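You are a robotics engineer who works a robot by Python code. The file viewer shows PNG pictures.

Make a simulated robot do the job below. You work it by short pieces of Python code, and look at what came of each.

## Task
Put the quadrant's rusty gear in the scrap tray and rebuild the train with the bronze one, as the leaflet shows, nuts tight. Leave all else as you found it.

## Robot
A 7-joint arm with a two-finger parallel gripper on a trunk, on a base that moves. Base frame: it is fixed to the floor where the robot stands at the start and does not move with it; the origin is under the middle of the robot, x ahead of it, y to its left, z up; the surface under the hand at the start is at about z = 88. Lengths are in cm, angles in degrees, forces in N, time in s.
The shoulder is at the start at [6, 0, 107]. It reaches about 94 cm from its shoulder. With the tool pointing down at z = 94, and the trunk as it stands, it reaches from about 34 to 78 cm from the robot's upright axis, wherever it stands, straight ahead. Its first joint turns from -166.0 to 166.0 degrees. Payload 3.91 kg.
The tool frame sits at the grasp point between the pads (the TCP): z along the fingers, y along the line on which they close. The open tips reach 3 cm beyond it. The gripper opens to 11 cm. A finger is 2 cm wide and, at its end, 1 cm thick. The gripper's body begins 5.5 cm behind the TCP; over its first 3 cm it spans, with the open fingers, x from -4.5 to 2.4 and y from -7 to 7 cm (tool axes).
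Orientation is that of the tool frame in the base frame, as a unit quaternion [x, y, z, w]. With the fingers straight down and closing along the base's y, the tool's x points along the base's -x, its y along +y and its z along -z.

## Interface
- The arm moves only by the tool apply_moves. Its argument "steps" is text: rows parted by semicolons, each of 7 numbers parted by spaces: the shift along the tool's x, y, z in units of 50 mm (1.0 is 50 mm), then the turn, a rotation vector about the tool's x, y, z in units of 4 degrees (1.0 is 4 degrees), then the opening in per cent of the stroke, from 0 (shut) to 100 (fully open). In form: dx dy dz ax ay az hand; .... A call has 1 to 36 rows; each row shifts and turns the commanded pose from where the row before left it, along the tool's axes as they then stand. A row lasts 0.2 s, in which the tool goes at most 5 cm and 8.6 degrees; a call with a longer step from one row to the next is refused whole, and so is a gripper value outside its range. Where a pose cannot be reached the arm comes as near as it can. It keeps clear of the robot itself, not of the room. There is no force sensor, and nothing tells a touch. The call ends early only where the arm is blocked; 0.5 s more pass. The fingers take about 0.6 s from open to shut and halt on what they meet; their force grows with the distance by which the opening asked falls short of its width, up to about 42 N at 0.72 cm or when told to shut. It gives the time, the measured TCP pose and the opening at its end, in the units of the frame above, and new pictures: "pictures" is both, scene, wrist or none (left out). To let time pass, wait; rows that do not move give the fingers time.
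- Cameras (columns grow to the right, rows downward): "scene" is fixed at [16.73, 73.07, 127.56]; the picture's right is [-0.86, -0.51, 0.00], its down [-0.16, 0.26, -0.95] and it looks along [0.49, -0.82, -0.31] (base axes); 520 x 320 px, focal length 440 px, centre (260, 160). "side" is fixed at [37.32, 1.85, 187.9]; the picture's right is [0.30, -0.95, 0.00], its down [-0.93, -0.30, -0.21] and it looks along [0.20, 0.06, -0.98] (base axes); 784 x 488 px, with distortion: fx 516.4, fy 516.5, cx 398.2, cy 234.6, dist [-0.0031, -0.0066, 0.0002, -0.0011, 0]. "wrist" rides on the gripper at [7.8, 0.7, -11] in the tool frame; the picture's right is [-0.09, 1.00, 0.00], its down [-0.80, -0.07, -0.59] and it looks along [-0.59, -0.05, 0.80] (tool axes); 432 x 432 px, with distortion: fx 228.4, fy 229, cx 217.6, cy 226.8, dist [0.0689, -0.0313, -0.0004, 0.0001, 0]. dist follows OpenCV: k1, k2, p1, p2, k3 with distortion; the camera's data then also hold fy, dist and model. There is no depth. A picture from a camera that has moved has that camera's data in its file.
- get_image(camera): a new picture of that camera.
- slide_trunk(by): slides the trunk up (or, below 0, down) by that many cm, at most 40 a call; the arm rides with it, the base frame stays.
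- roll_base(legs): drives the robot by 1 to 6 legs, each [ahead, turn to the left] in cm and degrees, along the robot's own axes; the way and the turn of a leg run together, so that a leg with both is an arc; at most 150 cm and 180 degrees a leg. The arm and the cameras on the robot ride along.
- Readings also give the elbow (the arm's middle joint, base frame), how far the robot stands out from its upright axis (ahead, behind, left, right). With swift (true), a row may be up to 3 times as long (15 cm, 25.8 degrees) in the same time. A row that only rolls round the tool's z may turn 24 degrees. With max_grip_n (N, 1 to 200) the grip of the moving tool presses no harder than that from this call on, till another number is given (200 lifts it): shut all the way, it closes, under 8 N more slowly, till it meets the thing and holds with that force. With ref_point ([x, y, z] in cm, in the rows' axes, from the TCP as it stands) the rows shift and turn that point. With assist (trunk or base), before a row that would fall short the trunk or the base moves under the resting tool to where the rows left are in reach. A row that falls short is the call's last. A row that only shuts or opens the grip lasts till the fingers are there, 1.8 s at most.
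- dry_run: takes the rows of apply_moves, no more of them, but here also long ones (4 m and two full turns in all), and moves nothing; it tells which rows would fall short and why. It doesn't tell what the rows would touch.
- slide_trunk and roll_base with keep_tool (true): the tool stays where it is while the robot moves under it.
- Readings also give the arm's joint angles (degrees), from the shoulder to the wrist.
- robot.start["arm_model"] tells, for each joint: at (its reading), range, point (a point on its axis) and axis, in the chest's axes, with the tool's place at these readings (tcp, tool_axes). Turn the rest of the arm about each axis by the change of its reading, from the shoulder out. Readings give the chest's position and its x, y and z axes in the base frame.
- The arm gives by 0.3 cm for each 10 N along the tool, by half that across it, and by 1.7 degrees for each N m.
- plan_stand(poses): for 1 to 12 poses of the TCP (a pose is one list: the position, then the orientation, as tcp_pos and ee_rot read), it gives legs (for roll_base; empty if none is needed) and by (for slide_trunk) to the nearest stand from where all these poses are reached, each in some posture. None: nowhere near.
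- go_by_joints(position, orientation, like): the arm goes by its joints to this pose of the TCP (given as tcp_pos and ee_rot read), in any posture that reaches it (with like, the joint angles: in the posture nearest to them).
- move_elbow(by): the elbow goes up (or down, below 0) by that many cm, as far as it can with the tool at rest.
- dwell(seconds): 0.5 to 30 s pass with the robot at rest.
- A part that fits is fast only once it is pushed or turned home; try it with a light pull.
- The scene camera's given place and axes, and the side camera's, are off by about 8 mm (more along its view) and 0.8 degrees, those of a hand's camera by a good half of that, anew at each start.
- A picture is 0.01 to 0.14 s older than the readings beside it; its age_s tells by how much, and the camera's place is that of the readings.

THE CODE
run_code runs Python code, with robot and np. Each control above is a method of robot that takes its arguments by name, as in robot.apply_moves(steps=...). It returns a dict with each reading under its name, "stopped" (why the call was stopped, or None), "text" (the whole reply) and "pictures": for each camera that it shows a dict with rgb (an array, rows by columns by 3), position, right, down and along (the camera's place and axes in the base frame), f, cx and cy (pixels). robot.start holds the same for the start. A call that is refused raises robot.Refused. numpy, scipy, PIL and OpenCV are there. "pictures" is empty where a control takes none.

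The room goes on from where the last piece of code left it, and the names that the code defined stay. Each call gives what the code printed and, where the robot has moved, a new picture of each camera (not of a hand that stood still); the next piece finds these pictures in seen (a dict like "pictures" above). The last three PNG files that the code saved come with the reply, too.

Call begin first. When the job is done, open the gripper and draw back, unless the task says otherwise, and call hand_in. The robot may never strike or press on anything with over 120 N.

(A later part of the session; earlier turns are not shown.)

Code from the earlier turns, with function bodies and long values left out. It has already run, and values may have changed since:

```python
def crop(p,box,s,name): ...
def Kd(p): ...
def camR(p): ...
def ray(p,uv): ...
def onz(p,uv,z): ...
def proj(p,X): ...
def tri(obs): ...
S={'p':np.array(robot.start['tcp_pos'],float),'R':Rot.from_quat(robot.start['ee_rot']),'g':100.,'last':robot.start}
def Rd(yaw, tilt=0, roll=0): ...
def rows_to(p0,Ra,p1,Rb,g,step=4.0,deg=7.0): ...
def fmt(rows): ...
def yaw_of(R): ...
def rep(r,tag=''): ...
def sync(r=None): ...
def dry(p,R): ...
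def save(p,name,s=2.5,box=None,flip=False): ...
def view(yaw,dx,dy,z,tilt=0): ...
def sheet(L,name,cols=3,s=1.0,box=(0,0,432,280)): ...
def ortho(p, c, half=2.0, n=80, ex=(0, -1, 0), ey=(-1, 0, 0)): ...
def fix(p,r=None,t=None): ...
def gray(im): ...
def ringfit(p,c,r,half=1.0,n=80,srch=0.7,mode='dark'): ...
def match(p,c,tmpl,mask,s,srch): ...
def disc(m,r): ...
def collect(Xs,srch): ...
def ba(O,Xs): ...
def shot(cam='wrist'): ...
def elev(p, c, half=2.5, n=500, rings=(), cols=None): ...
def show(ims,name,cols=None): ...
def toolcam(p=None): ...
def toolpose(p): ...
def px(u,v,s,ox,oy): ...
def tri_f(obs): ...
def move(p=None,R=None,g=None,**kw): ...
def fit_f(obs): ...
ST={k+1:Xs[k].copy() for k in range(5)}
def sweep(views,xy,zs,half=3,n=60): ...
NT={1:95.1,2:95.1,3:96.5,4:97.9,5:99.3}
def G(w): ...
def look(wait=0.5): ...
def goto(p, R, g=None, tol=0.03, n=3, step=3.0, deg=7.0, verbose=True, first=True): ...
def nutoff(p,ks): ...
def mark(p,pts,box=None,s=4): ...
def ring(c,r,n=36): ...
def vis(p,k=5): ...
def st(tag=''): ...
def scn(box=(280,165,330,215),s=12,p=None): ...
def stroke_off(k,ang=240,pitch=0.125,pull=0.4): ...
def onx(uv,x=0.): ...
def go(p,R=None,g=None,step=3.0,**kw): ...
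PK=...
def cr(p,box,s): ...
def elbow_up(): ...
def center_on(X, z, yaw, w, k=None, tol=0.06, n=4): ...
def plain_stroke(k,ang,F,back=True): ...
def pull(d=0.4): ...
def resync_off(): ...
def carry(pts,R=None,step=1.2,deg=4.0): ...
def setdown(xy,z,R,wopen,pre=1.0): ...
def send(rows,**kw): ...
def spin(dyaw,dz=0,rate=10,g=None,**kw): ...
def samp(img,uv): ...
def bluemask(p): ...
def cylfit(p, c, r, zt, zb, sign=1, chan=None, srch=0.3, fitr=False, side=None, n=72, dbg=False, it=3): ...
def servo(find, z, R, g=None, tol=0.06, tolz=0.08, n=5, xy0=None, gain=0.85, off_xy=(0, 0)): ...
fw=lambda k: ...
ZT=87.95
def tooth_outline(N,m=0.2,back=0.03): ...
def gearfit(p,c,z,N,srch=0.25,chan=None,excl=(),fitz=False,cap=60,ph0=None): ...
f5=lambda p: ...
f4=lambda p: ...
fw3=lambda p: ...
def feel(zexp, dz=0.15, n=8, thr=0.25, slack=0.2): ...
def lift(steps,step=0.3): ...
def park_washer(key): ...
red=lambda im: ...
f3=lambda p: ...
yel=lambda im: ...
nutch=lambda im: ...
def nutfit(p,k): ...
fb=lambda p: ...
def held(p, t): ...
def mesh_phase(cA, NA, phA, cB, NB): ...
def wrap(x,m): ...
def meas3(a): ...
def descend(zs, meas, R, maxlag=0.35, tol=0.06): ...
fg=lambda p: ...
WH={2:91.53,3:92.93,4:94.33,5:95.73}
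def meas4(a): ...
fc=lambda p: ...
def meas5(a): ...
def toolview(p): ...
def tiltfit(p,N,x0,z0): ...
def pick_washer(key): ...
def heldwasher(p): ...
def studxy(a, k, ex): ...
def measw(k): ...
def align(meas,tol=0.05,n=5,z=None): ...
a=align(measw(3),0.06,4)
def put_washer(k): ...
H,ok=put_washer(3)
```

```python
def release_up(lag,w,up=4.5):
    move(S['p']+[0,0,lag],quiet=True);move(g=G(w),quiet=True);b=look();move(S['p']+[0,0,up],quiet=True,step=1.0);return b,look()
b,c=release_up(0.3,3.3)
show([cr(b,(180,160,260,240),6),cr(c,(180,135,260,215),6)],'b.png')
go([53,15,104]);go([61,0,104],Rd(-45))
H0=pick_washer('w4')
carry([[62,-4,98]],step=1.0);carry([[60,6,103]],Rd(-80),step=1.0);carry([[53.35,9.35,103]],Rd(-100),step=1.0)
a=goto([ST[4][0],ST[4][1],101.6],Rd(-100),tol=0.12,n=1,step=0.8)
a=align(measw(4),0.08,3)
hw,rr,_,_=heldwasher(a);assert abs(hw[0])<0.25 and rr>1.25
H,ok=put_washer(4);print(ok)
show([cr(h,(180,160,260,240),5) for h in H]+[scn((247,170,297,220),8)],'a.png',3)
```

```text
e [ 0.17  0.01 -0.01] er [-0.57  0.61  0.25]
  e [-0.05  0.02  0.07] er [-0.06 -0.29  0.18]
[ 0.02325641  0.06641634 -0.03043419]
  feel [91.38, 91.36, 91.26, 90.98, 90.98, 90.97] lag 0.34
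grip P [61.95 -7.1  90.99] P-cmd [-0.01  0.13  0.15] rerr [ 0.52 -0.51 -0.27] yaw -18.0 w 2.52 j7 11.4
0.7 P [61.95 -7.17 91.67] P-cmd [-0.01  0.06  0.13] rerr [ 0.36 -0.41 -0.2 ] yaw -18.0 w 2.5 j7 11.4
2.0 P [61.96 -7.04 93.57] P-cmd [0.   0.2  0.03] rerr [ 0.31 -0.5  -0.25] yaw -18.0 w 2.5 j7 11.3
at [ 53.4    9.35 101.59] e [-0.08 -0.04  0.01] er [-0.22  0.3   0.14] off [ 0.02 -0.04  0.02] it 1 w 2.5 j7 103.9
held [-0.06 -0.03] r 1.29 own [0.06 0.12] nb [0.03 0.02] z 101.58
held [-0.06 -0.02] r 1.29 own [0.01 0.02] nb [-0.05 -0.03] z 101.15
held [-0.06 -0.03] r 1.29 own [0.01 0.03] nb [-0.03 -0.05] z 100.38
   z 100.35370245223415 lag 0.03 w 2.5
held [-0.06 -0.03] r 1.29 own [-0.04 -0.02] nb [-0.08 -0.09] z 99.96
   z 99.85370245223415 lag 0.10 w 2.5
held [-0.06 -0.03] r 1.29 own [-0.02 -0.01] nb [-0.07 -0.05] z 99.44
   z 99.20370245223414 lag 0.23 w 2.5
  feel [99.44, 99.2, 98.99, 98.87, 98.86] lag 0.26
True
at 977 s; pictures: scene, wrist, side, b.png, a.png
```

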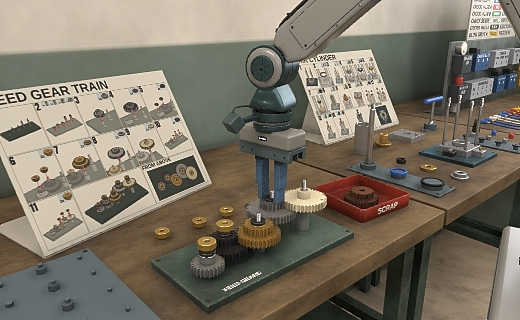

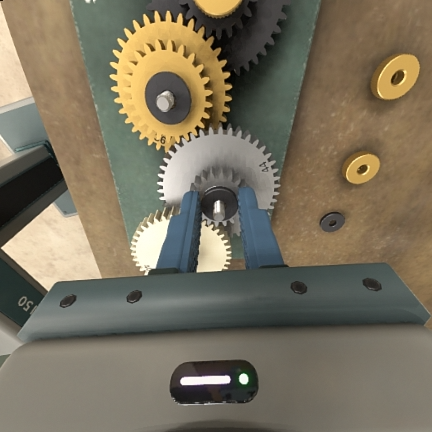

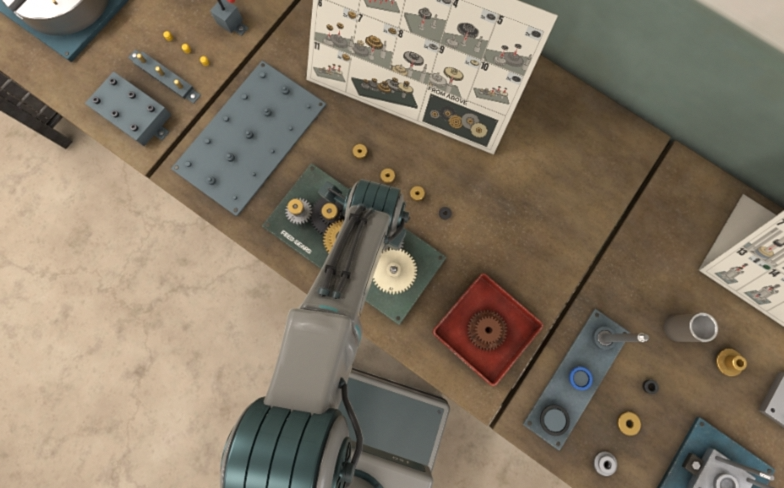

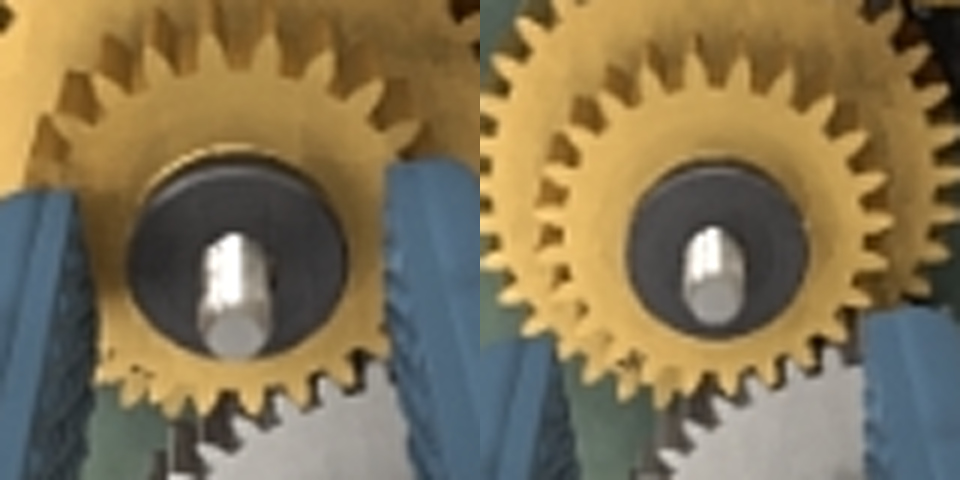

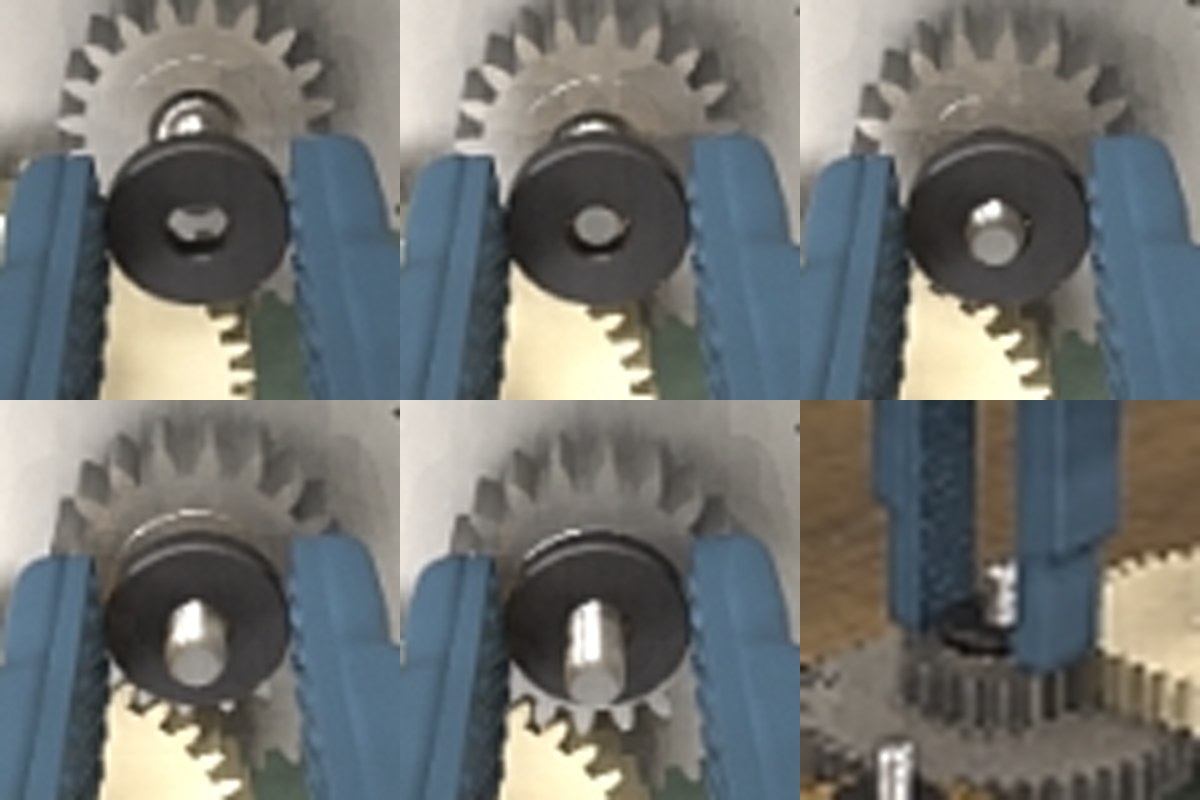

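```python
b,c=release_up(0.3,3.3)
show([cr(b,(180,160,260,240),6),cr(c,(180,135,260,215),6)],'b.png')
go([55,9,104]);go([62,2,103],Rd(-45))
H0=pick_washer('w5')
carry([[63,0,98]],step=1.0);carry([[57,1,104]],Rd(-80),step=1.0);carry([[49.05,5.15,104]],Rd(-100),step=1.0)
a=goto([ST[5][0],ST[5][1],103.0],Rd(-100),tol=0.12,n=1,step=0.8)
a=align(measw(5),0.08,3)
hw,rr,_,_=heldwasher(a);assert abs(hw[0])<0.25 and rr>1.25
H,ok=put_washer(5);print(ok)
show([cr(h,(180,160,260,240),5) for h in H]+[scn((280,160,330,210),8)],'a.png',3)
```

```text
e [ 0.08 -0.06 -0.06] er [-0.26  0.58  0.33]
  e [ 0.06 -0.08 -0.06] er [ 0.    0.16 -0.04]
  e [-0.02 -0.   -0.07] er [-0.11 -0.16 -0.12]
[ 0.11707548 -0.1497378  -0.14336583]
  feel [91.51, 91.37, 91.23, 90.94, 90.94, 90.94, 90.94] lag 0.32
grip P [64.08 -0.86 90.94] P-cmd [-0.02  0.06  0.25] rerr [ 0.35 -0.54 -0.35] yaw -18.0 w 2.53 j7 16.9
0.7 P [64.07 -0.81 91.51] P-cmd [-0.02  0.11  0.12] rerr [ 0.33 -0.5  -0.17] yaw -17.8 w 2.53 j7 16.9
2.0 P [64.09 -0.83 93.46] P-cmd [0.01 0.09 0.07] rerr [ 0.34 -0.66 -0.31] yaw -18.0 w 2.53 j7 16.9
Traceback (most recent call last):
  File "code80", line 6, in <module>
    carry([[63,0,98]],step=1.0);carry([[57,1,104]],Rd(-80),step=1.0);carry([[49.05,5.15,104]],Rd(-100),step=1.0)
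                                ~~~~~^^^^^^^^^^^^^^^^^^^^^^^^^^^^^^^
  File "code38", line 9, in carry
    if abs(w-w0)>0.25: raise RuntimeError('opening changed %.2f -> %.2f at %s'%(w0,w,p))
                       ^^^^^^^^^^^^^^^^^^^^^^^^^^^^^^^^^^^^^^^^^^^^^^^^^^^^^^^^^^^^^^^^^
RuntimeError: opening changed 2.53 -> 0.00 at [57, 1, 104]
at 1005 s; pictures: scene, wrist, side, b.png
```

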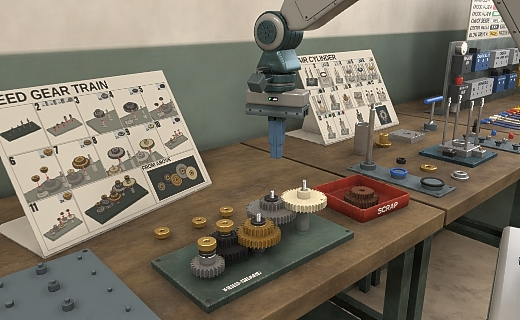

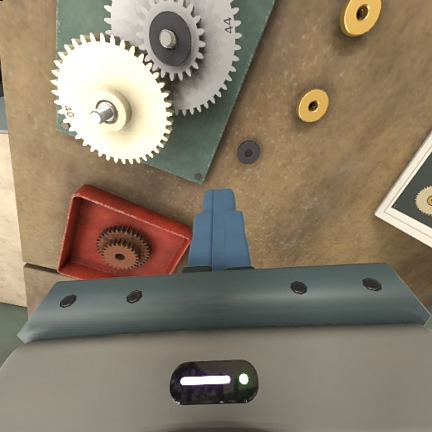

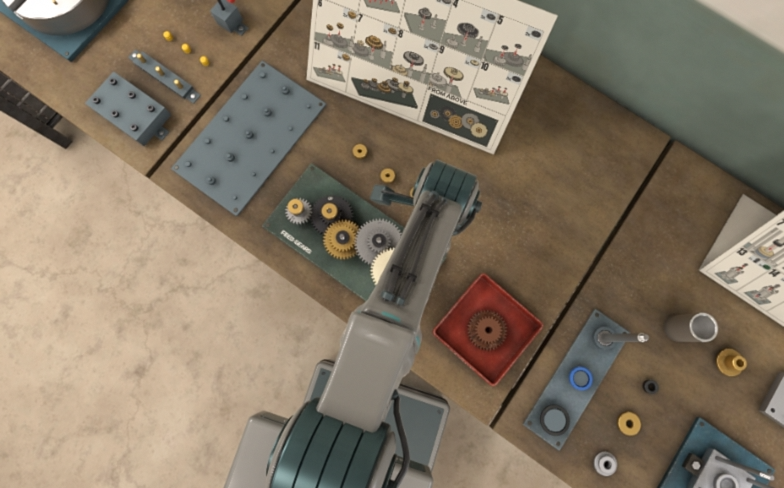

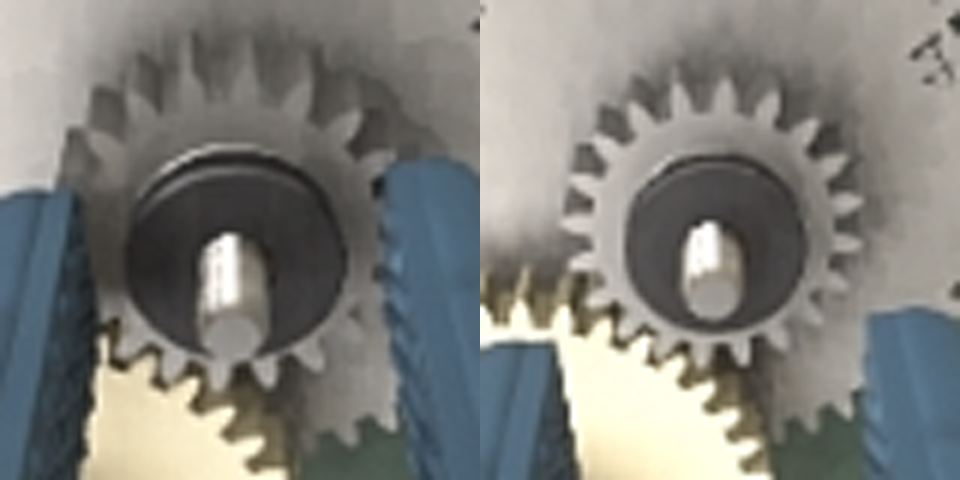

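```python
a=look();X=onz(a,(248.5,152),ZT+0.4);print(X)
cc=cylfit(a,X,1.3,ZT+0.37,ZT+0.08,fitr=True);print(cc);PK['w5']=tuple(cc[0])
go([*PK['w5'],103],Rd(-18),G(3.6));go([*PK['w5'],97]);a=look()
cc=cylfit(a,PK['w5'],1.3,ZT+0.37,ZT+0.08,fitr=True);print(cc);PK['w5']=tuple(cc[0])
show([ortho(a,[*PK['w5'],ZT+0.45],6,720),cr(a,(120,20,340,260),3)],'a.png')
```

```text
[60.72062027  0.52195341 88.35      ]
(array([60.7010217 ,  0.42614956]), np.float64(1.3223394497956806), np.float64(0.011887796011810387), 72)
(array([60.64452107,  0.34438486]), np.float64(1.3152901394859673), np.float64(0.008452537460445808), 72)
at 1010 s; pictures: scene, wrist, side, a.png
```

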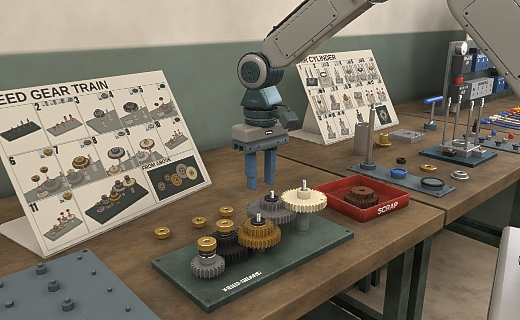

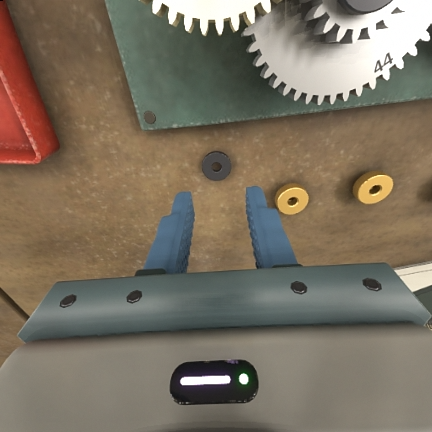

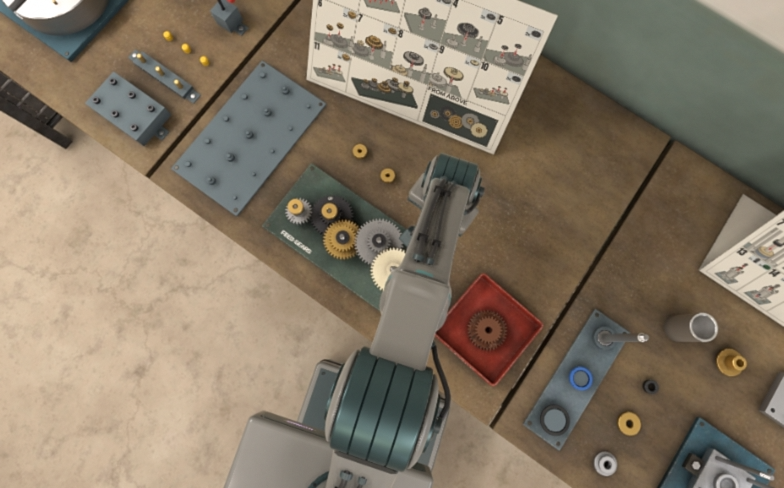

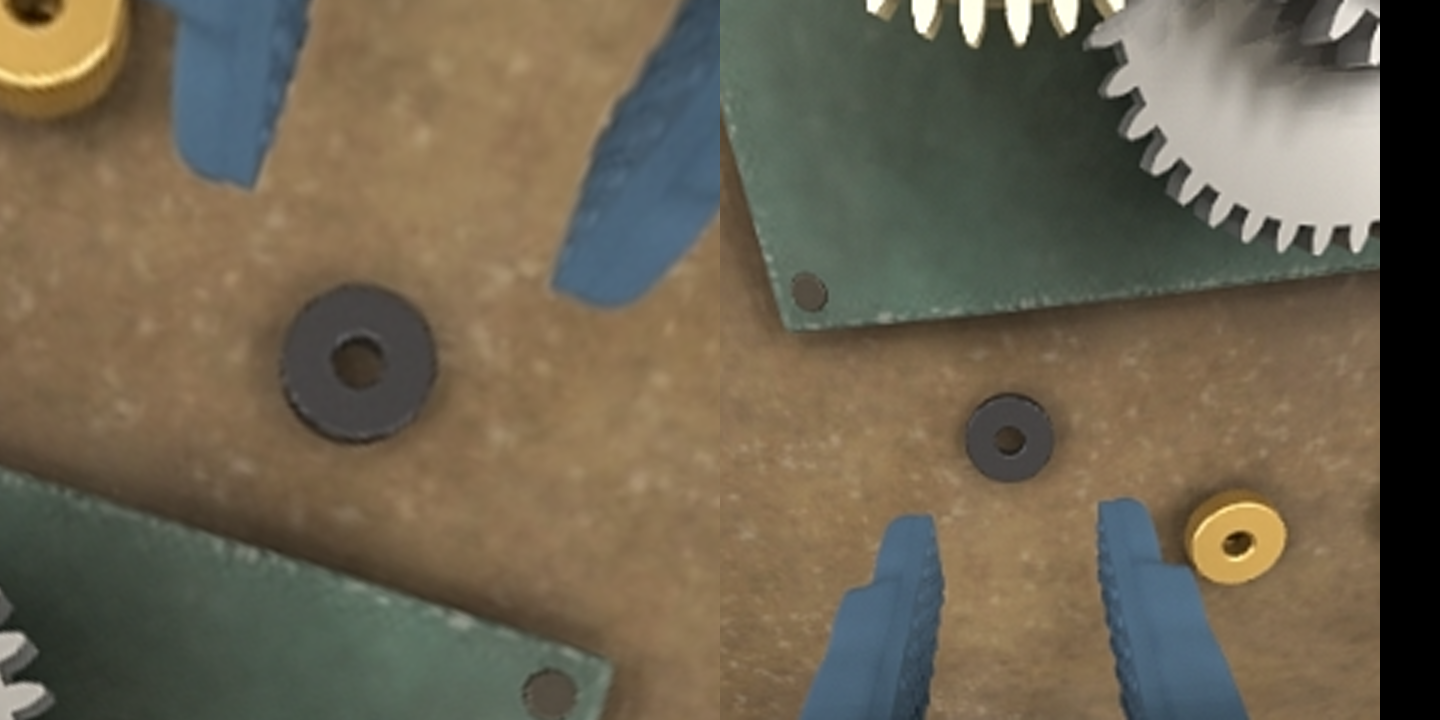

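```python
H0=pick_washer('w5')
x,y=PK['w5']
carry([[x,y,103.2]],step=1.5);carry([[49.05,5.15,103.2]],step=1.5)
def measw_own(k):
    def f(a):
        hw,rr,res,n=heldwasher(a);H=held(a,hw);own=gearfit(a,ST[5],WH[5],40,srch=0.1,excl=[(*H,1.5)])[0][:2];e=own-H[:2]
        print('held',np.round(hw[:2],2),'r %.2f'%rr,'own',np.round(e,2),'z %.2f'%a['P'][2]);return e,0
    return f
a=goto([ST[5][0],ST[5][1],103.0],Rd(-18),tol=0.12,n=1,step=0.8)
a=align(measw_own(5),0.08,3)
show([cr(a,(150,110,290,250),5),scn((280,150,330,210),12)],'a.png')
```

```text
e [-0.13  0.06 -0.07] er [-0.36  0.24  0.19]
  e [-0.05  0.01  0.11] er [-0.24  0.18  0.21]
[-0.04055927 -0.0903985  -0.09960819]
  feel [91.33, 91.29, 91.18, 91.06, 91.07] lag 0.32
grip P [60.77  0.36 91.07] P-cmd [0.12 0.12 0.2 ] rerr [ 0.39 -0.29 -0.36] yaw -18.2 w 2.48 j7 18.7
0.7 P [60.69  0.4  91.77] P-cmd [0.05 0.17 0.2 ] rerr [ 0.37 -0.36 -0.29] yaw -18.1 w 2.48 j7 18.6
2.0 P [60.85  0.31 93.63] P-cmd [0.2  0.07 0.07] rerr [ 0.39 -0.26 -0.35] yaw -18.2 w 2.48 j7 18.6
at [ 49.09   5.24 103.07] e [-0.05 -0.1  -0.07] er [0.05 0.12 0.22] off [-0.13 -0.24 -0.07] it 1 w 2.48 j7 25.4
held [ 0.06 -0.03] r 1.29 own [ 0.14 -0.06] z 103.07
held [ 0.06 -0.03] r 1.29 own [-0.07 -0.  ] z 103.00
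at 1031 s; pictures: scene, wrist, side, a.png
```

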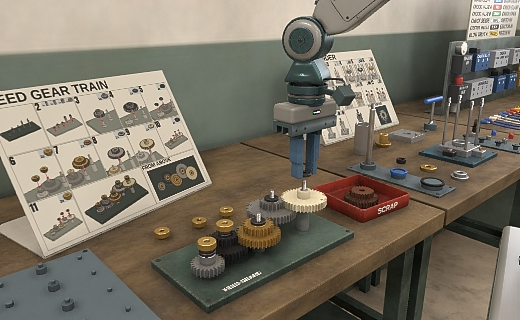

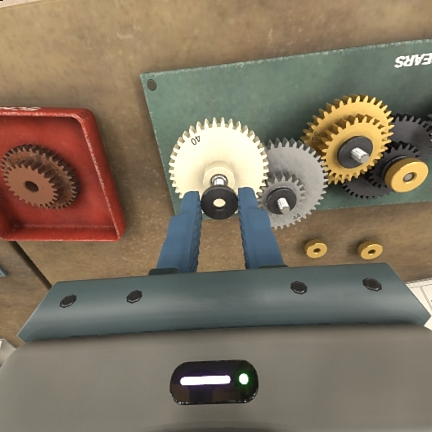

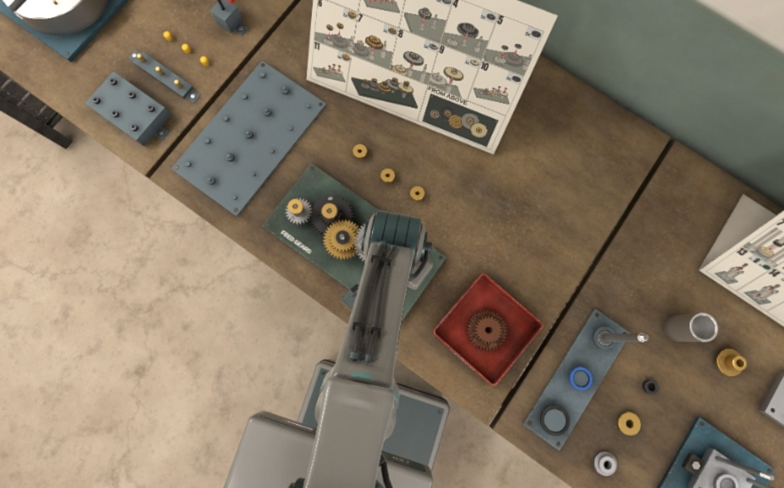

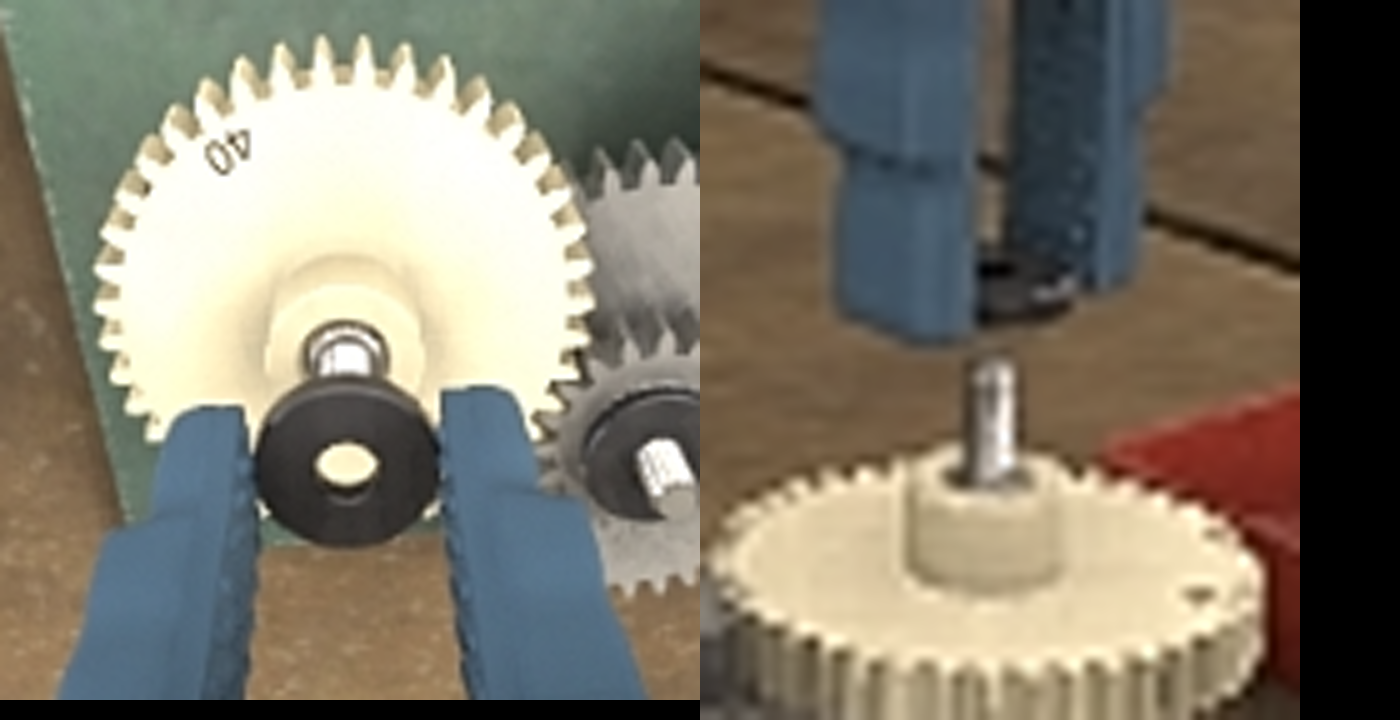

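```python
m0=measw_own(5);m=lambda a:(m0(a)[0]-0.04*np.array([0.95,-0.31]),0)
zt=ST[5][2]+0.04+3.05
move([S['p'][0],S['p'][1],zt+0.3+S['off'][2]],quiet=True,step=0.3);a=align(m,0.055,5)
H=[a]+descend([zt-0.3,zt-0.8,zt-1.45],m,None,maxlag=0.3,tol=0.15)
if H[-1]['P'][2]<zt-1.2: H.append(feel(zt-1.83,0.15,6,0.2))
show([cr(h,(180,160,260,240),5) for h in H]+[scn((280,160,330,210),8)],'a.png',3)
```

```text
held [ 0.07 -0.03] r 1.29 own [0.03 0.03] z 102.41
held [ 0.06 -0.03] r 1.28 own [0.03 0.02] z 101.79
   z 101.8722486263909 lag -0.08 w 2.48
held [ 0.07 -0.03] r 1.29 own [0.   0.02] z 101.31
   z 101.3722486263909 lag -0.07 w 2.48
held [ 0.08 -0.02] r 1.31 own [ 0.08 -0.02] z 100.71
   z 100.7222486263909 lag -0.01 w 2.48
  feel [100.72, 100.44, 100.3, 100.28, 100.27, 100.17, 100.19] lag 0.37
at 1042 s; pictures: scene, wrist, side, a.png
```

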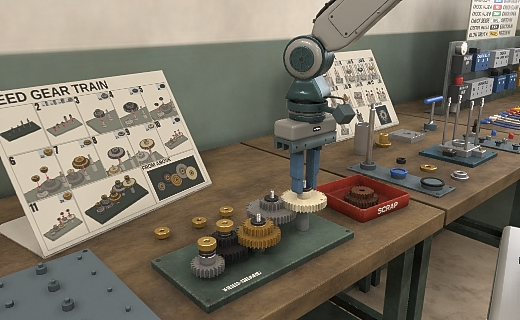

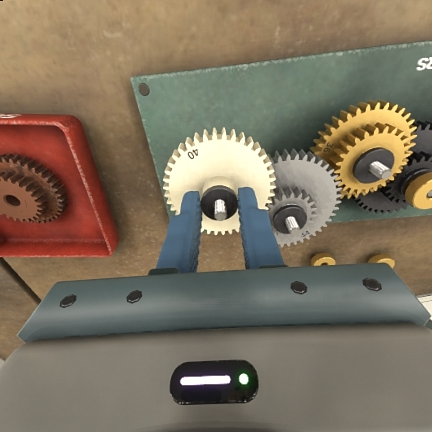

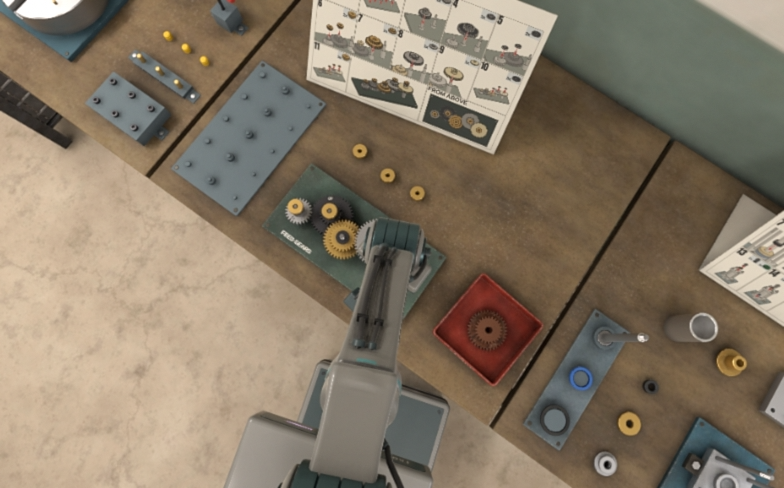

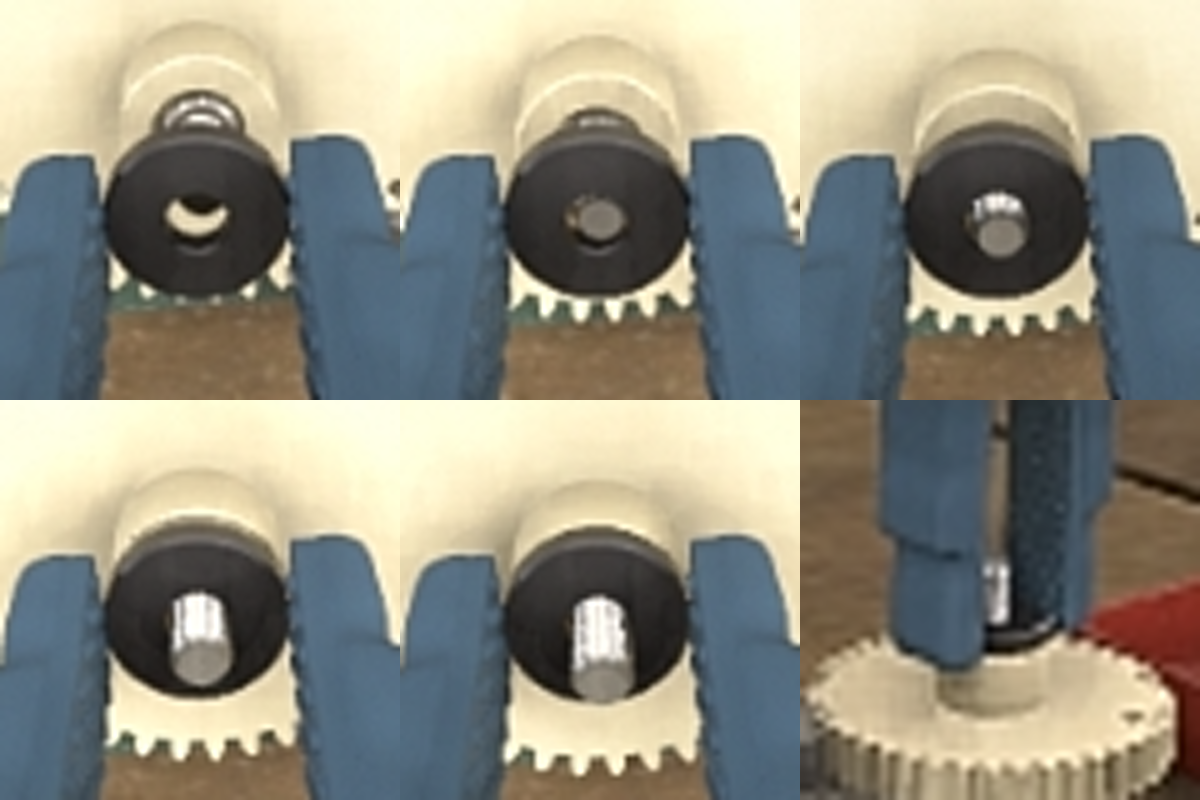

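```python
b,c=release_up(0.3,3.3)
show([cr(b,(180,160,260,240),6),cr(c,(180,135,260,215),6)],'b.png')
def pick_nut(key):
    go([*PK[key],96],Rd(-18),G(4.0))
    f=lambda p:cylfit(p,PK[key],1.4,ZT+1.5,ZT+0.65,chan=nutch,srch=0.4)[0]
    a=servo(f,93.2,Rd(-18),G(4.0),xy0=PK[key],tolz=0.2,n=2,tol=0.12)
    a=servo(f,91.25,Rd(-18),G(4.0),xy0=PK[key],tolz=0.1,n=4);print(S['off'])
    move(g=0,max_grip_n=20,quiet=True);b=st('grip');assert b['w']>2.6
    S['zn']=(a['P'][2]+b['P'][2])/2-(ZT+1.6)   # nut top in the tool frame
    return [a,b]+lift((0.7,2.0),0.5)
def heldnut(p):
    zn=S['zn'];c,rr,res,n=cylfit(toolview(p),(0,0),0.45,-zn-0.05,-zn-0.05,sign=1,fitr=True,srch=0.15,side='near');
    return c,rr,res,n
go([56,5,105]);go([66,5.7,103])
H0=pick_nut('n3');print(S['zn'])
NREF=H0[1];nf=cylfit(H0[-1],H0[-1]['P'],1.4,H0[-1]['P'][2]-S['zn']-0.1,H0[-1]['P'][2]-S['zn']-0.95,chan=nutch,fitr=True);print(nf,H0[-1]['P'])
HN=H0[-1]['R'].inv().apply(np.r_[nf[0],H0[-1]['P'][2]-S['zn']]-H0[-1]['P']);print(HN)
x,y=PK['n3'];carry([[x,y,97],[62,12,102.5]],step=1.5);carry([[52.1,16,102.5]],step=1.5)
a=goto([ST[3][0],ST[3][1],100.6],Rd(-18),tol=0.12,n=1,step=0.8)
show([cr(H0[-1],(180,160,260,240),6),cr(a,(180,160,260,240),6),cr(a,(120,100,320,260),3),scn((233,175,283,235),8)],'a.png',2)
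```

```text
e [0.14 0.12 0.07] er [-0.36  0.18  0.15]
  e [ 0.04  0.07 -0.02] er [-0.39  0.07  0.18]
  e [-0.09 -0.08  0.04] er [-0.36  0.1   0.17]
  e [ 0.06 -0.07 -0.17] er [0.08 0.36 0.22]
  e [0.   0.07 0.05] er [-0.15 -0.24 -0.37]
  e [-0.06  0.07  0.05] er [-0.06 -0.25  0.19]
[-0.05479313 -0.08350092 -0.05199688]
grip P [66.07  5.64 91.19] P-cmd [0.06 0.09 0.05] rerr [ 0.27 -0.41 -0.23] yaw -18.2 w 2.69 j7 23.9
0.7 P [66.05  5.72 91.91] P-cmd [0.04 0.18 0.06] rerr [ 0.25 -0.42 -0.24] yaw -18.2 w 2.69 j7 23.9
2.0 P [66.11  5.5  93.86] P-cmd [ 0.11 -0.04  0.02] rerr [ 0.22 -0.38 -0.23] yaw -18.2 w 2.69 j7 23.8
1.643878322541397
(array([66.0770947 ,  5.46595135]), np.float64(1.3811445628818846), np.float64(0.008144087800962905), 45) [66.11483035  5.49699476 93.86119268]
[ 0.03209794 -0.03708121  1.64387296]
at [ 52.07  15.86 100.7 ] e [ 0.02  0.16 -0.1 ] er [0.23 0.02 0.28] off [-0.19 -0.11 -0.3 ] it 1 w 2.69 j7 38.2
at 1068 s; pictures: scene, wrist, side, b.png, a.png
```

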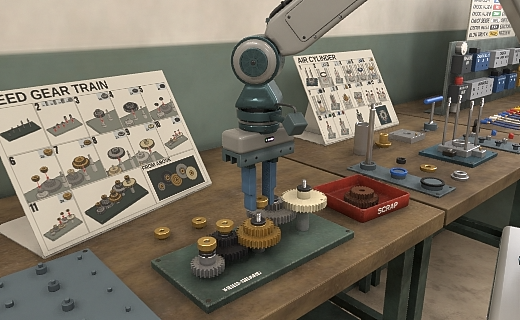

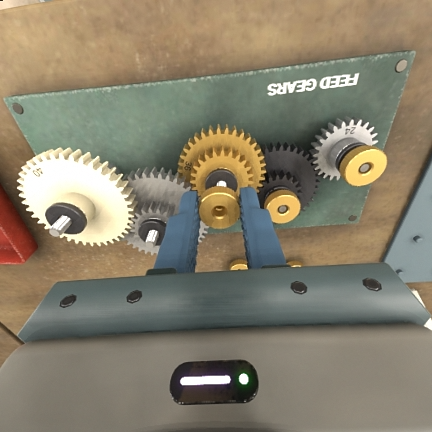

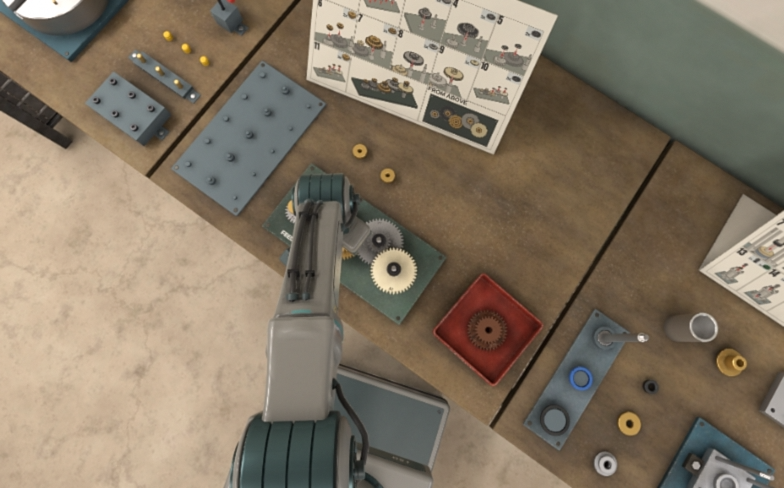

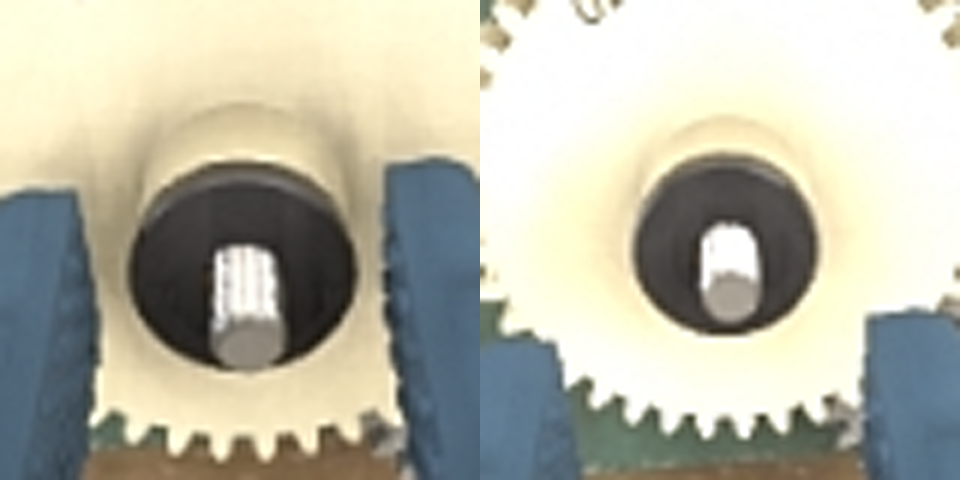

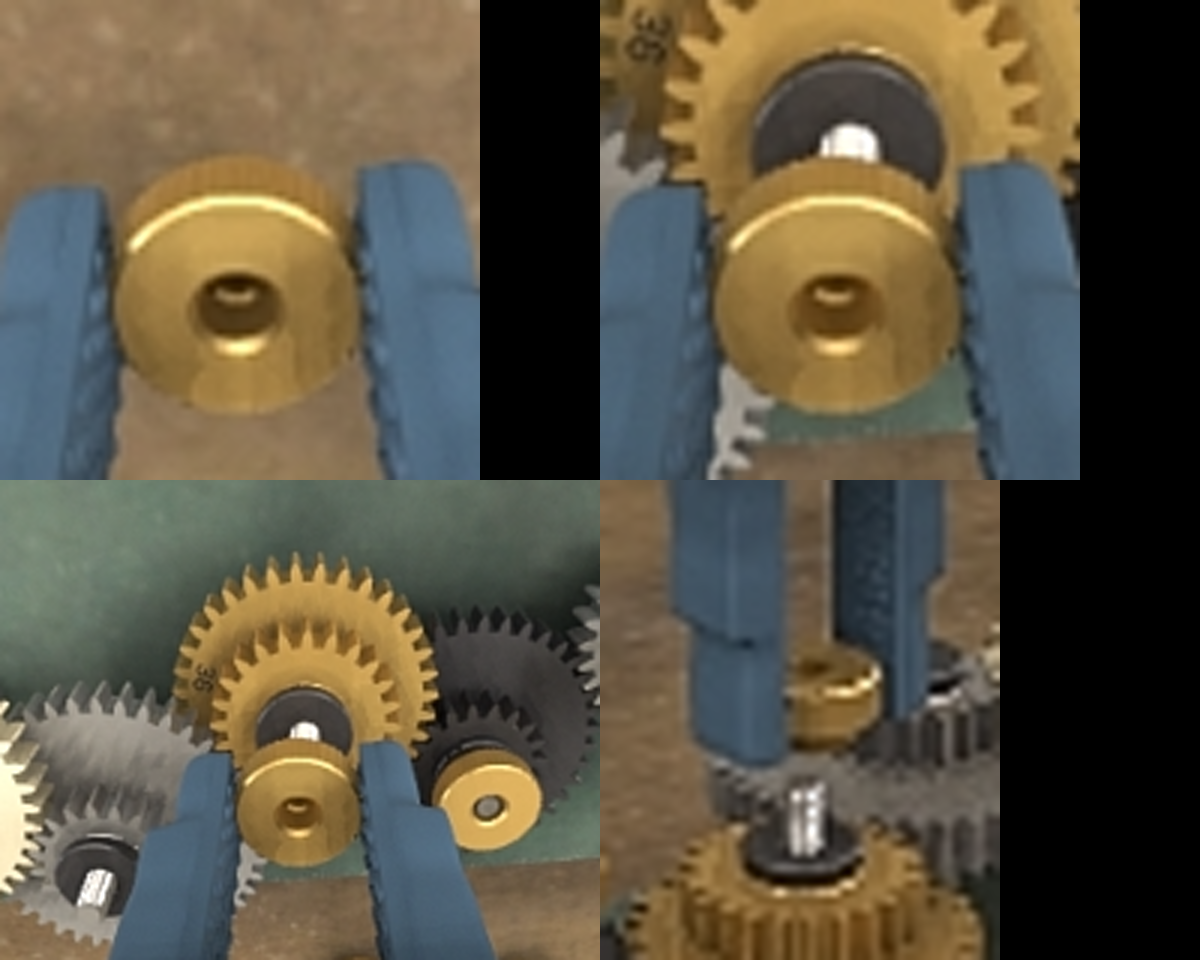

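```python
def ownxy(a,k,ex):
    if k==3: return gearfit(a,ST[3],WH[3],36,srch=0.1,excl=ex+[(*ST[3][:2],94.3,2.7),(*ST[4][:2],WH[4],4.7),(*ST[2][:2],NT[2],1.5)])[0][:2]
    if k==4: return gearfit(a,ST[4],WH[4],44,srch=0.1,excl=ex+[(*ST[5][:2],WH[5],4.3),(*ST[5][:2],WH[5]-1.2,4.3),(*ST[4][:2],95.7,2.3)])[0][:2]
    return gearfit(a,ST[5],WH[5],40,srch=0.1,excl=ex)[0][:2]
def measn(k):
    def f(a):
        H=held(a,HN);e=ownxy(a,k,[(*H,1.5),(*H[:2],H[2]-1,1.5)])-H[:2];print('err',np.round(e,2),'z %.2f'%a['P'][2],'w',a['w']);return e,0
    return f
def put_nut(k):
    zt=ST[k][2]+0.04+S['zn']+1.6;m=measn(k)
    a=align(m,0.1,3);resync_off()
    move([S['p'][0],S['p'][1],zt+0.35+S['off'][2]],quiet=True,step=0.3);a=align(m,0.055,5)
    H=[a]+descend([round(zt-0.25,2),round(zt-0.6,2)],m,None,maxlag=0.32,tol=0.12)
    if H[-1]['P'][2]<zt-0.3: H.append(feel(NT[k]+0.51+S['zn'],0.12,8,0.2))
    return H
H=put_nut(3)
show([cr(h,(180,160,260,240),5) for h in H]+[scn((233,185,283,235),8)],'a.png',3)
```

```text
err [0.22 0.14] z 100.70 w 2.69
err [0.   0.08] z 100.50 w 2.69
err [0.07 0.07] z 99.82 w 2.69
err [0.01 0.  ] z 99.87 w 2.69
err [0.06 0.03] z 99.31 w 2.69
   z 99.24 lag 0.07 w 2.69
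err [-0.02  0.03] z 98.84 w 2.69
   z 98.89 lag -0.05 w 2.69
  feel [98.84, 98.82, 98.77, 98.77] lag 0.24
at 1079 s; pictures: scene, wrist, side, a.png
```

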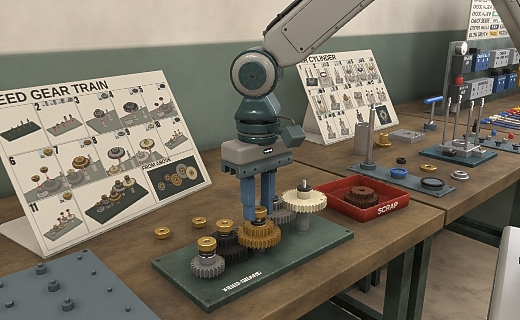

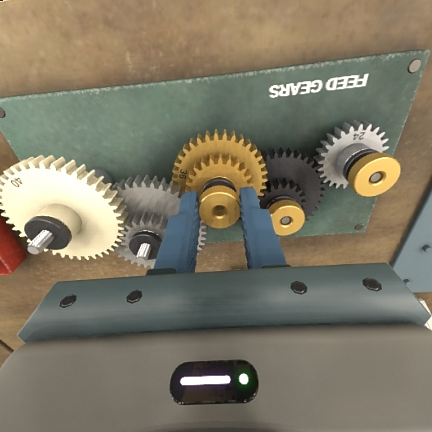

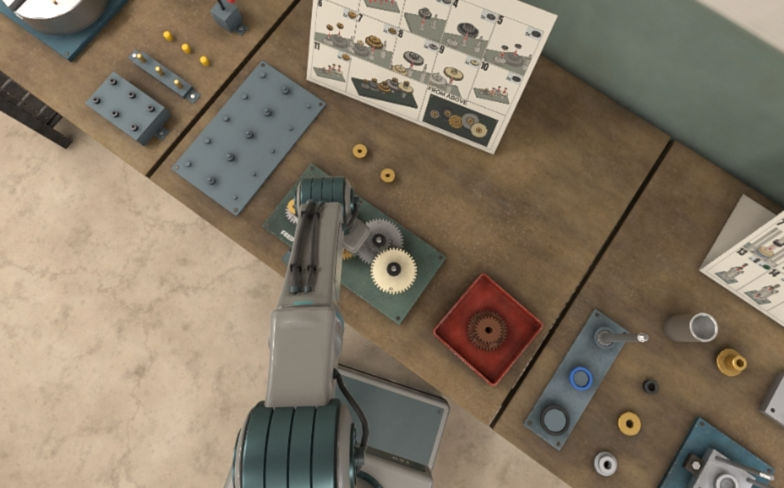

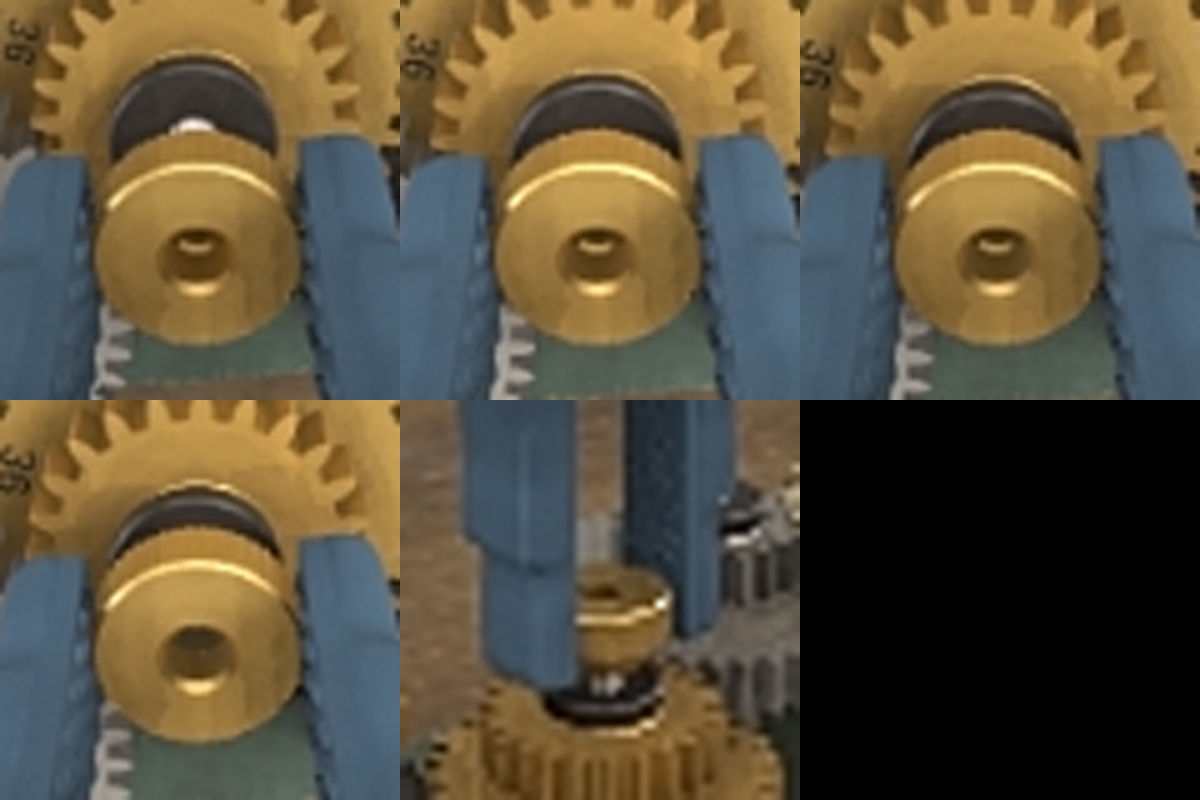

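```python
ON={3:0}
spin(-95,rate=8,quiet=True);ON[3]+=95;a=st('turned')
move(S['p']+[0,0,0.2],quiet=True);free=pull(0.4);print('free',free)
a=st()
show([cr(a,(170,150,270,250),6),scn((233,185,283,235),12)],'a.png',2)
```

```text
turned P [52.01 15.94 98.54] P-cmd [-0.09  0.02  0.13] rerr [ 0.22 -0.07 -0.27] yaw -113.1 w 2.69 j7 122.2
  pull: z 98.54 -> 98.58
free False
 P [52.02 15.95 98.58] P-cmd [-0.08  0.02 -0.03] rerr [ 0.27 -0.1  -0.32] yaw -113.1 w 2.69 j7 122.2
at 1085 s; pictures: scene, wrist, side, a.png
```

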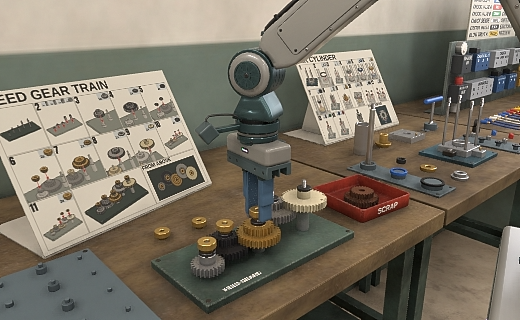

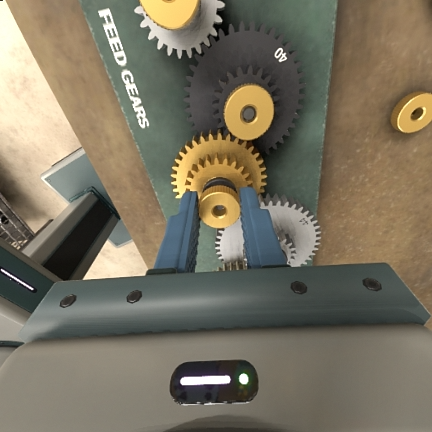

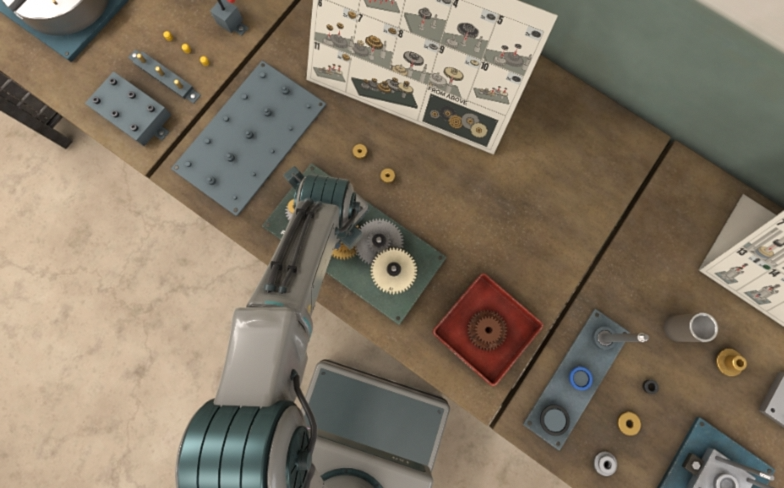

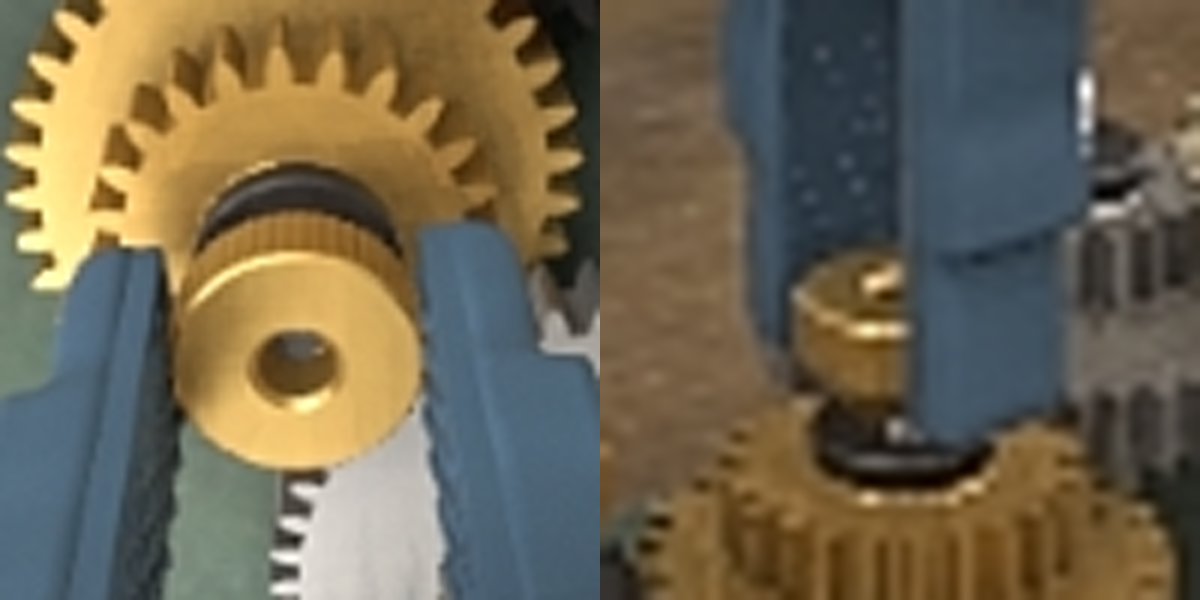

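```python
def lagz(a): return np.degrees((a['R']*S['R'].inv()).as_rotvec())[2]
def stroke_on(k,F=20,parts=(120,120),stop=0.7):
    move(g=G(4.0),quiet=True);spin(122-yaw_of(S['R']),rate=20,quiet=True)
    move(g=0,quiet=True,max_grip_n=F);a=look();l0=lagz(a);L=[]
    for d in parts:
        spin(-d,dz=-0.125*d/360,rate=min(12,d/2),quiet=True);ON[k]+=d;a=look();L.append(round(float(lagz(a)),2))
        if L[-1]>stop: break
    print('on',ON[k],'lag0 %.2f'%l0,L,'z %.2f'%a['P'][2],'xy',np.round(a['P'][:2],2),'w',a['w']);a['tight']=L[-1]>stop
    return a
for i in range(4):
    a=stroke_on(3)
    if a['tight']: break
show([cr(a,(170,150,270,250),6),scn((233,185,283,235),12)],'a.png',2)
```

```text
on 335 lag0 -0.37 [-0.45, -0.58] z 98.65 xy [52.2  16.07] w 2.71
on 575 lag0 -0.15 [-0.52, -0.42] z 98.43 xy [52.13 16.11] w 2.66
on 815 lag0 -0.11 [-0.58, -0.19] z 98.53 xy [52.23 16.05] w 2.71
on 1055 lag0 -0.14 [-0.6, -0.56] z 98.48 xy [52.15 16.16] w 2.69
at 1129 s; pictures: scene, wrist, side, a.png
```

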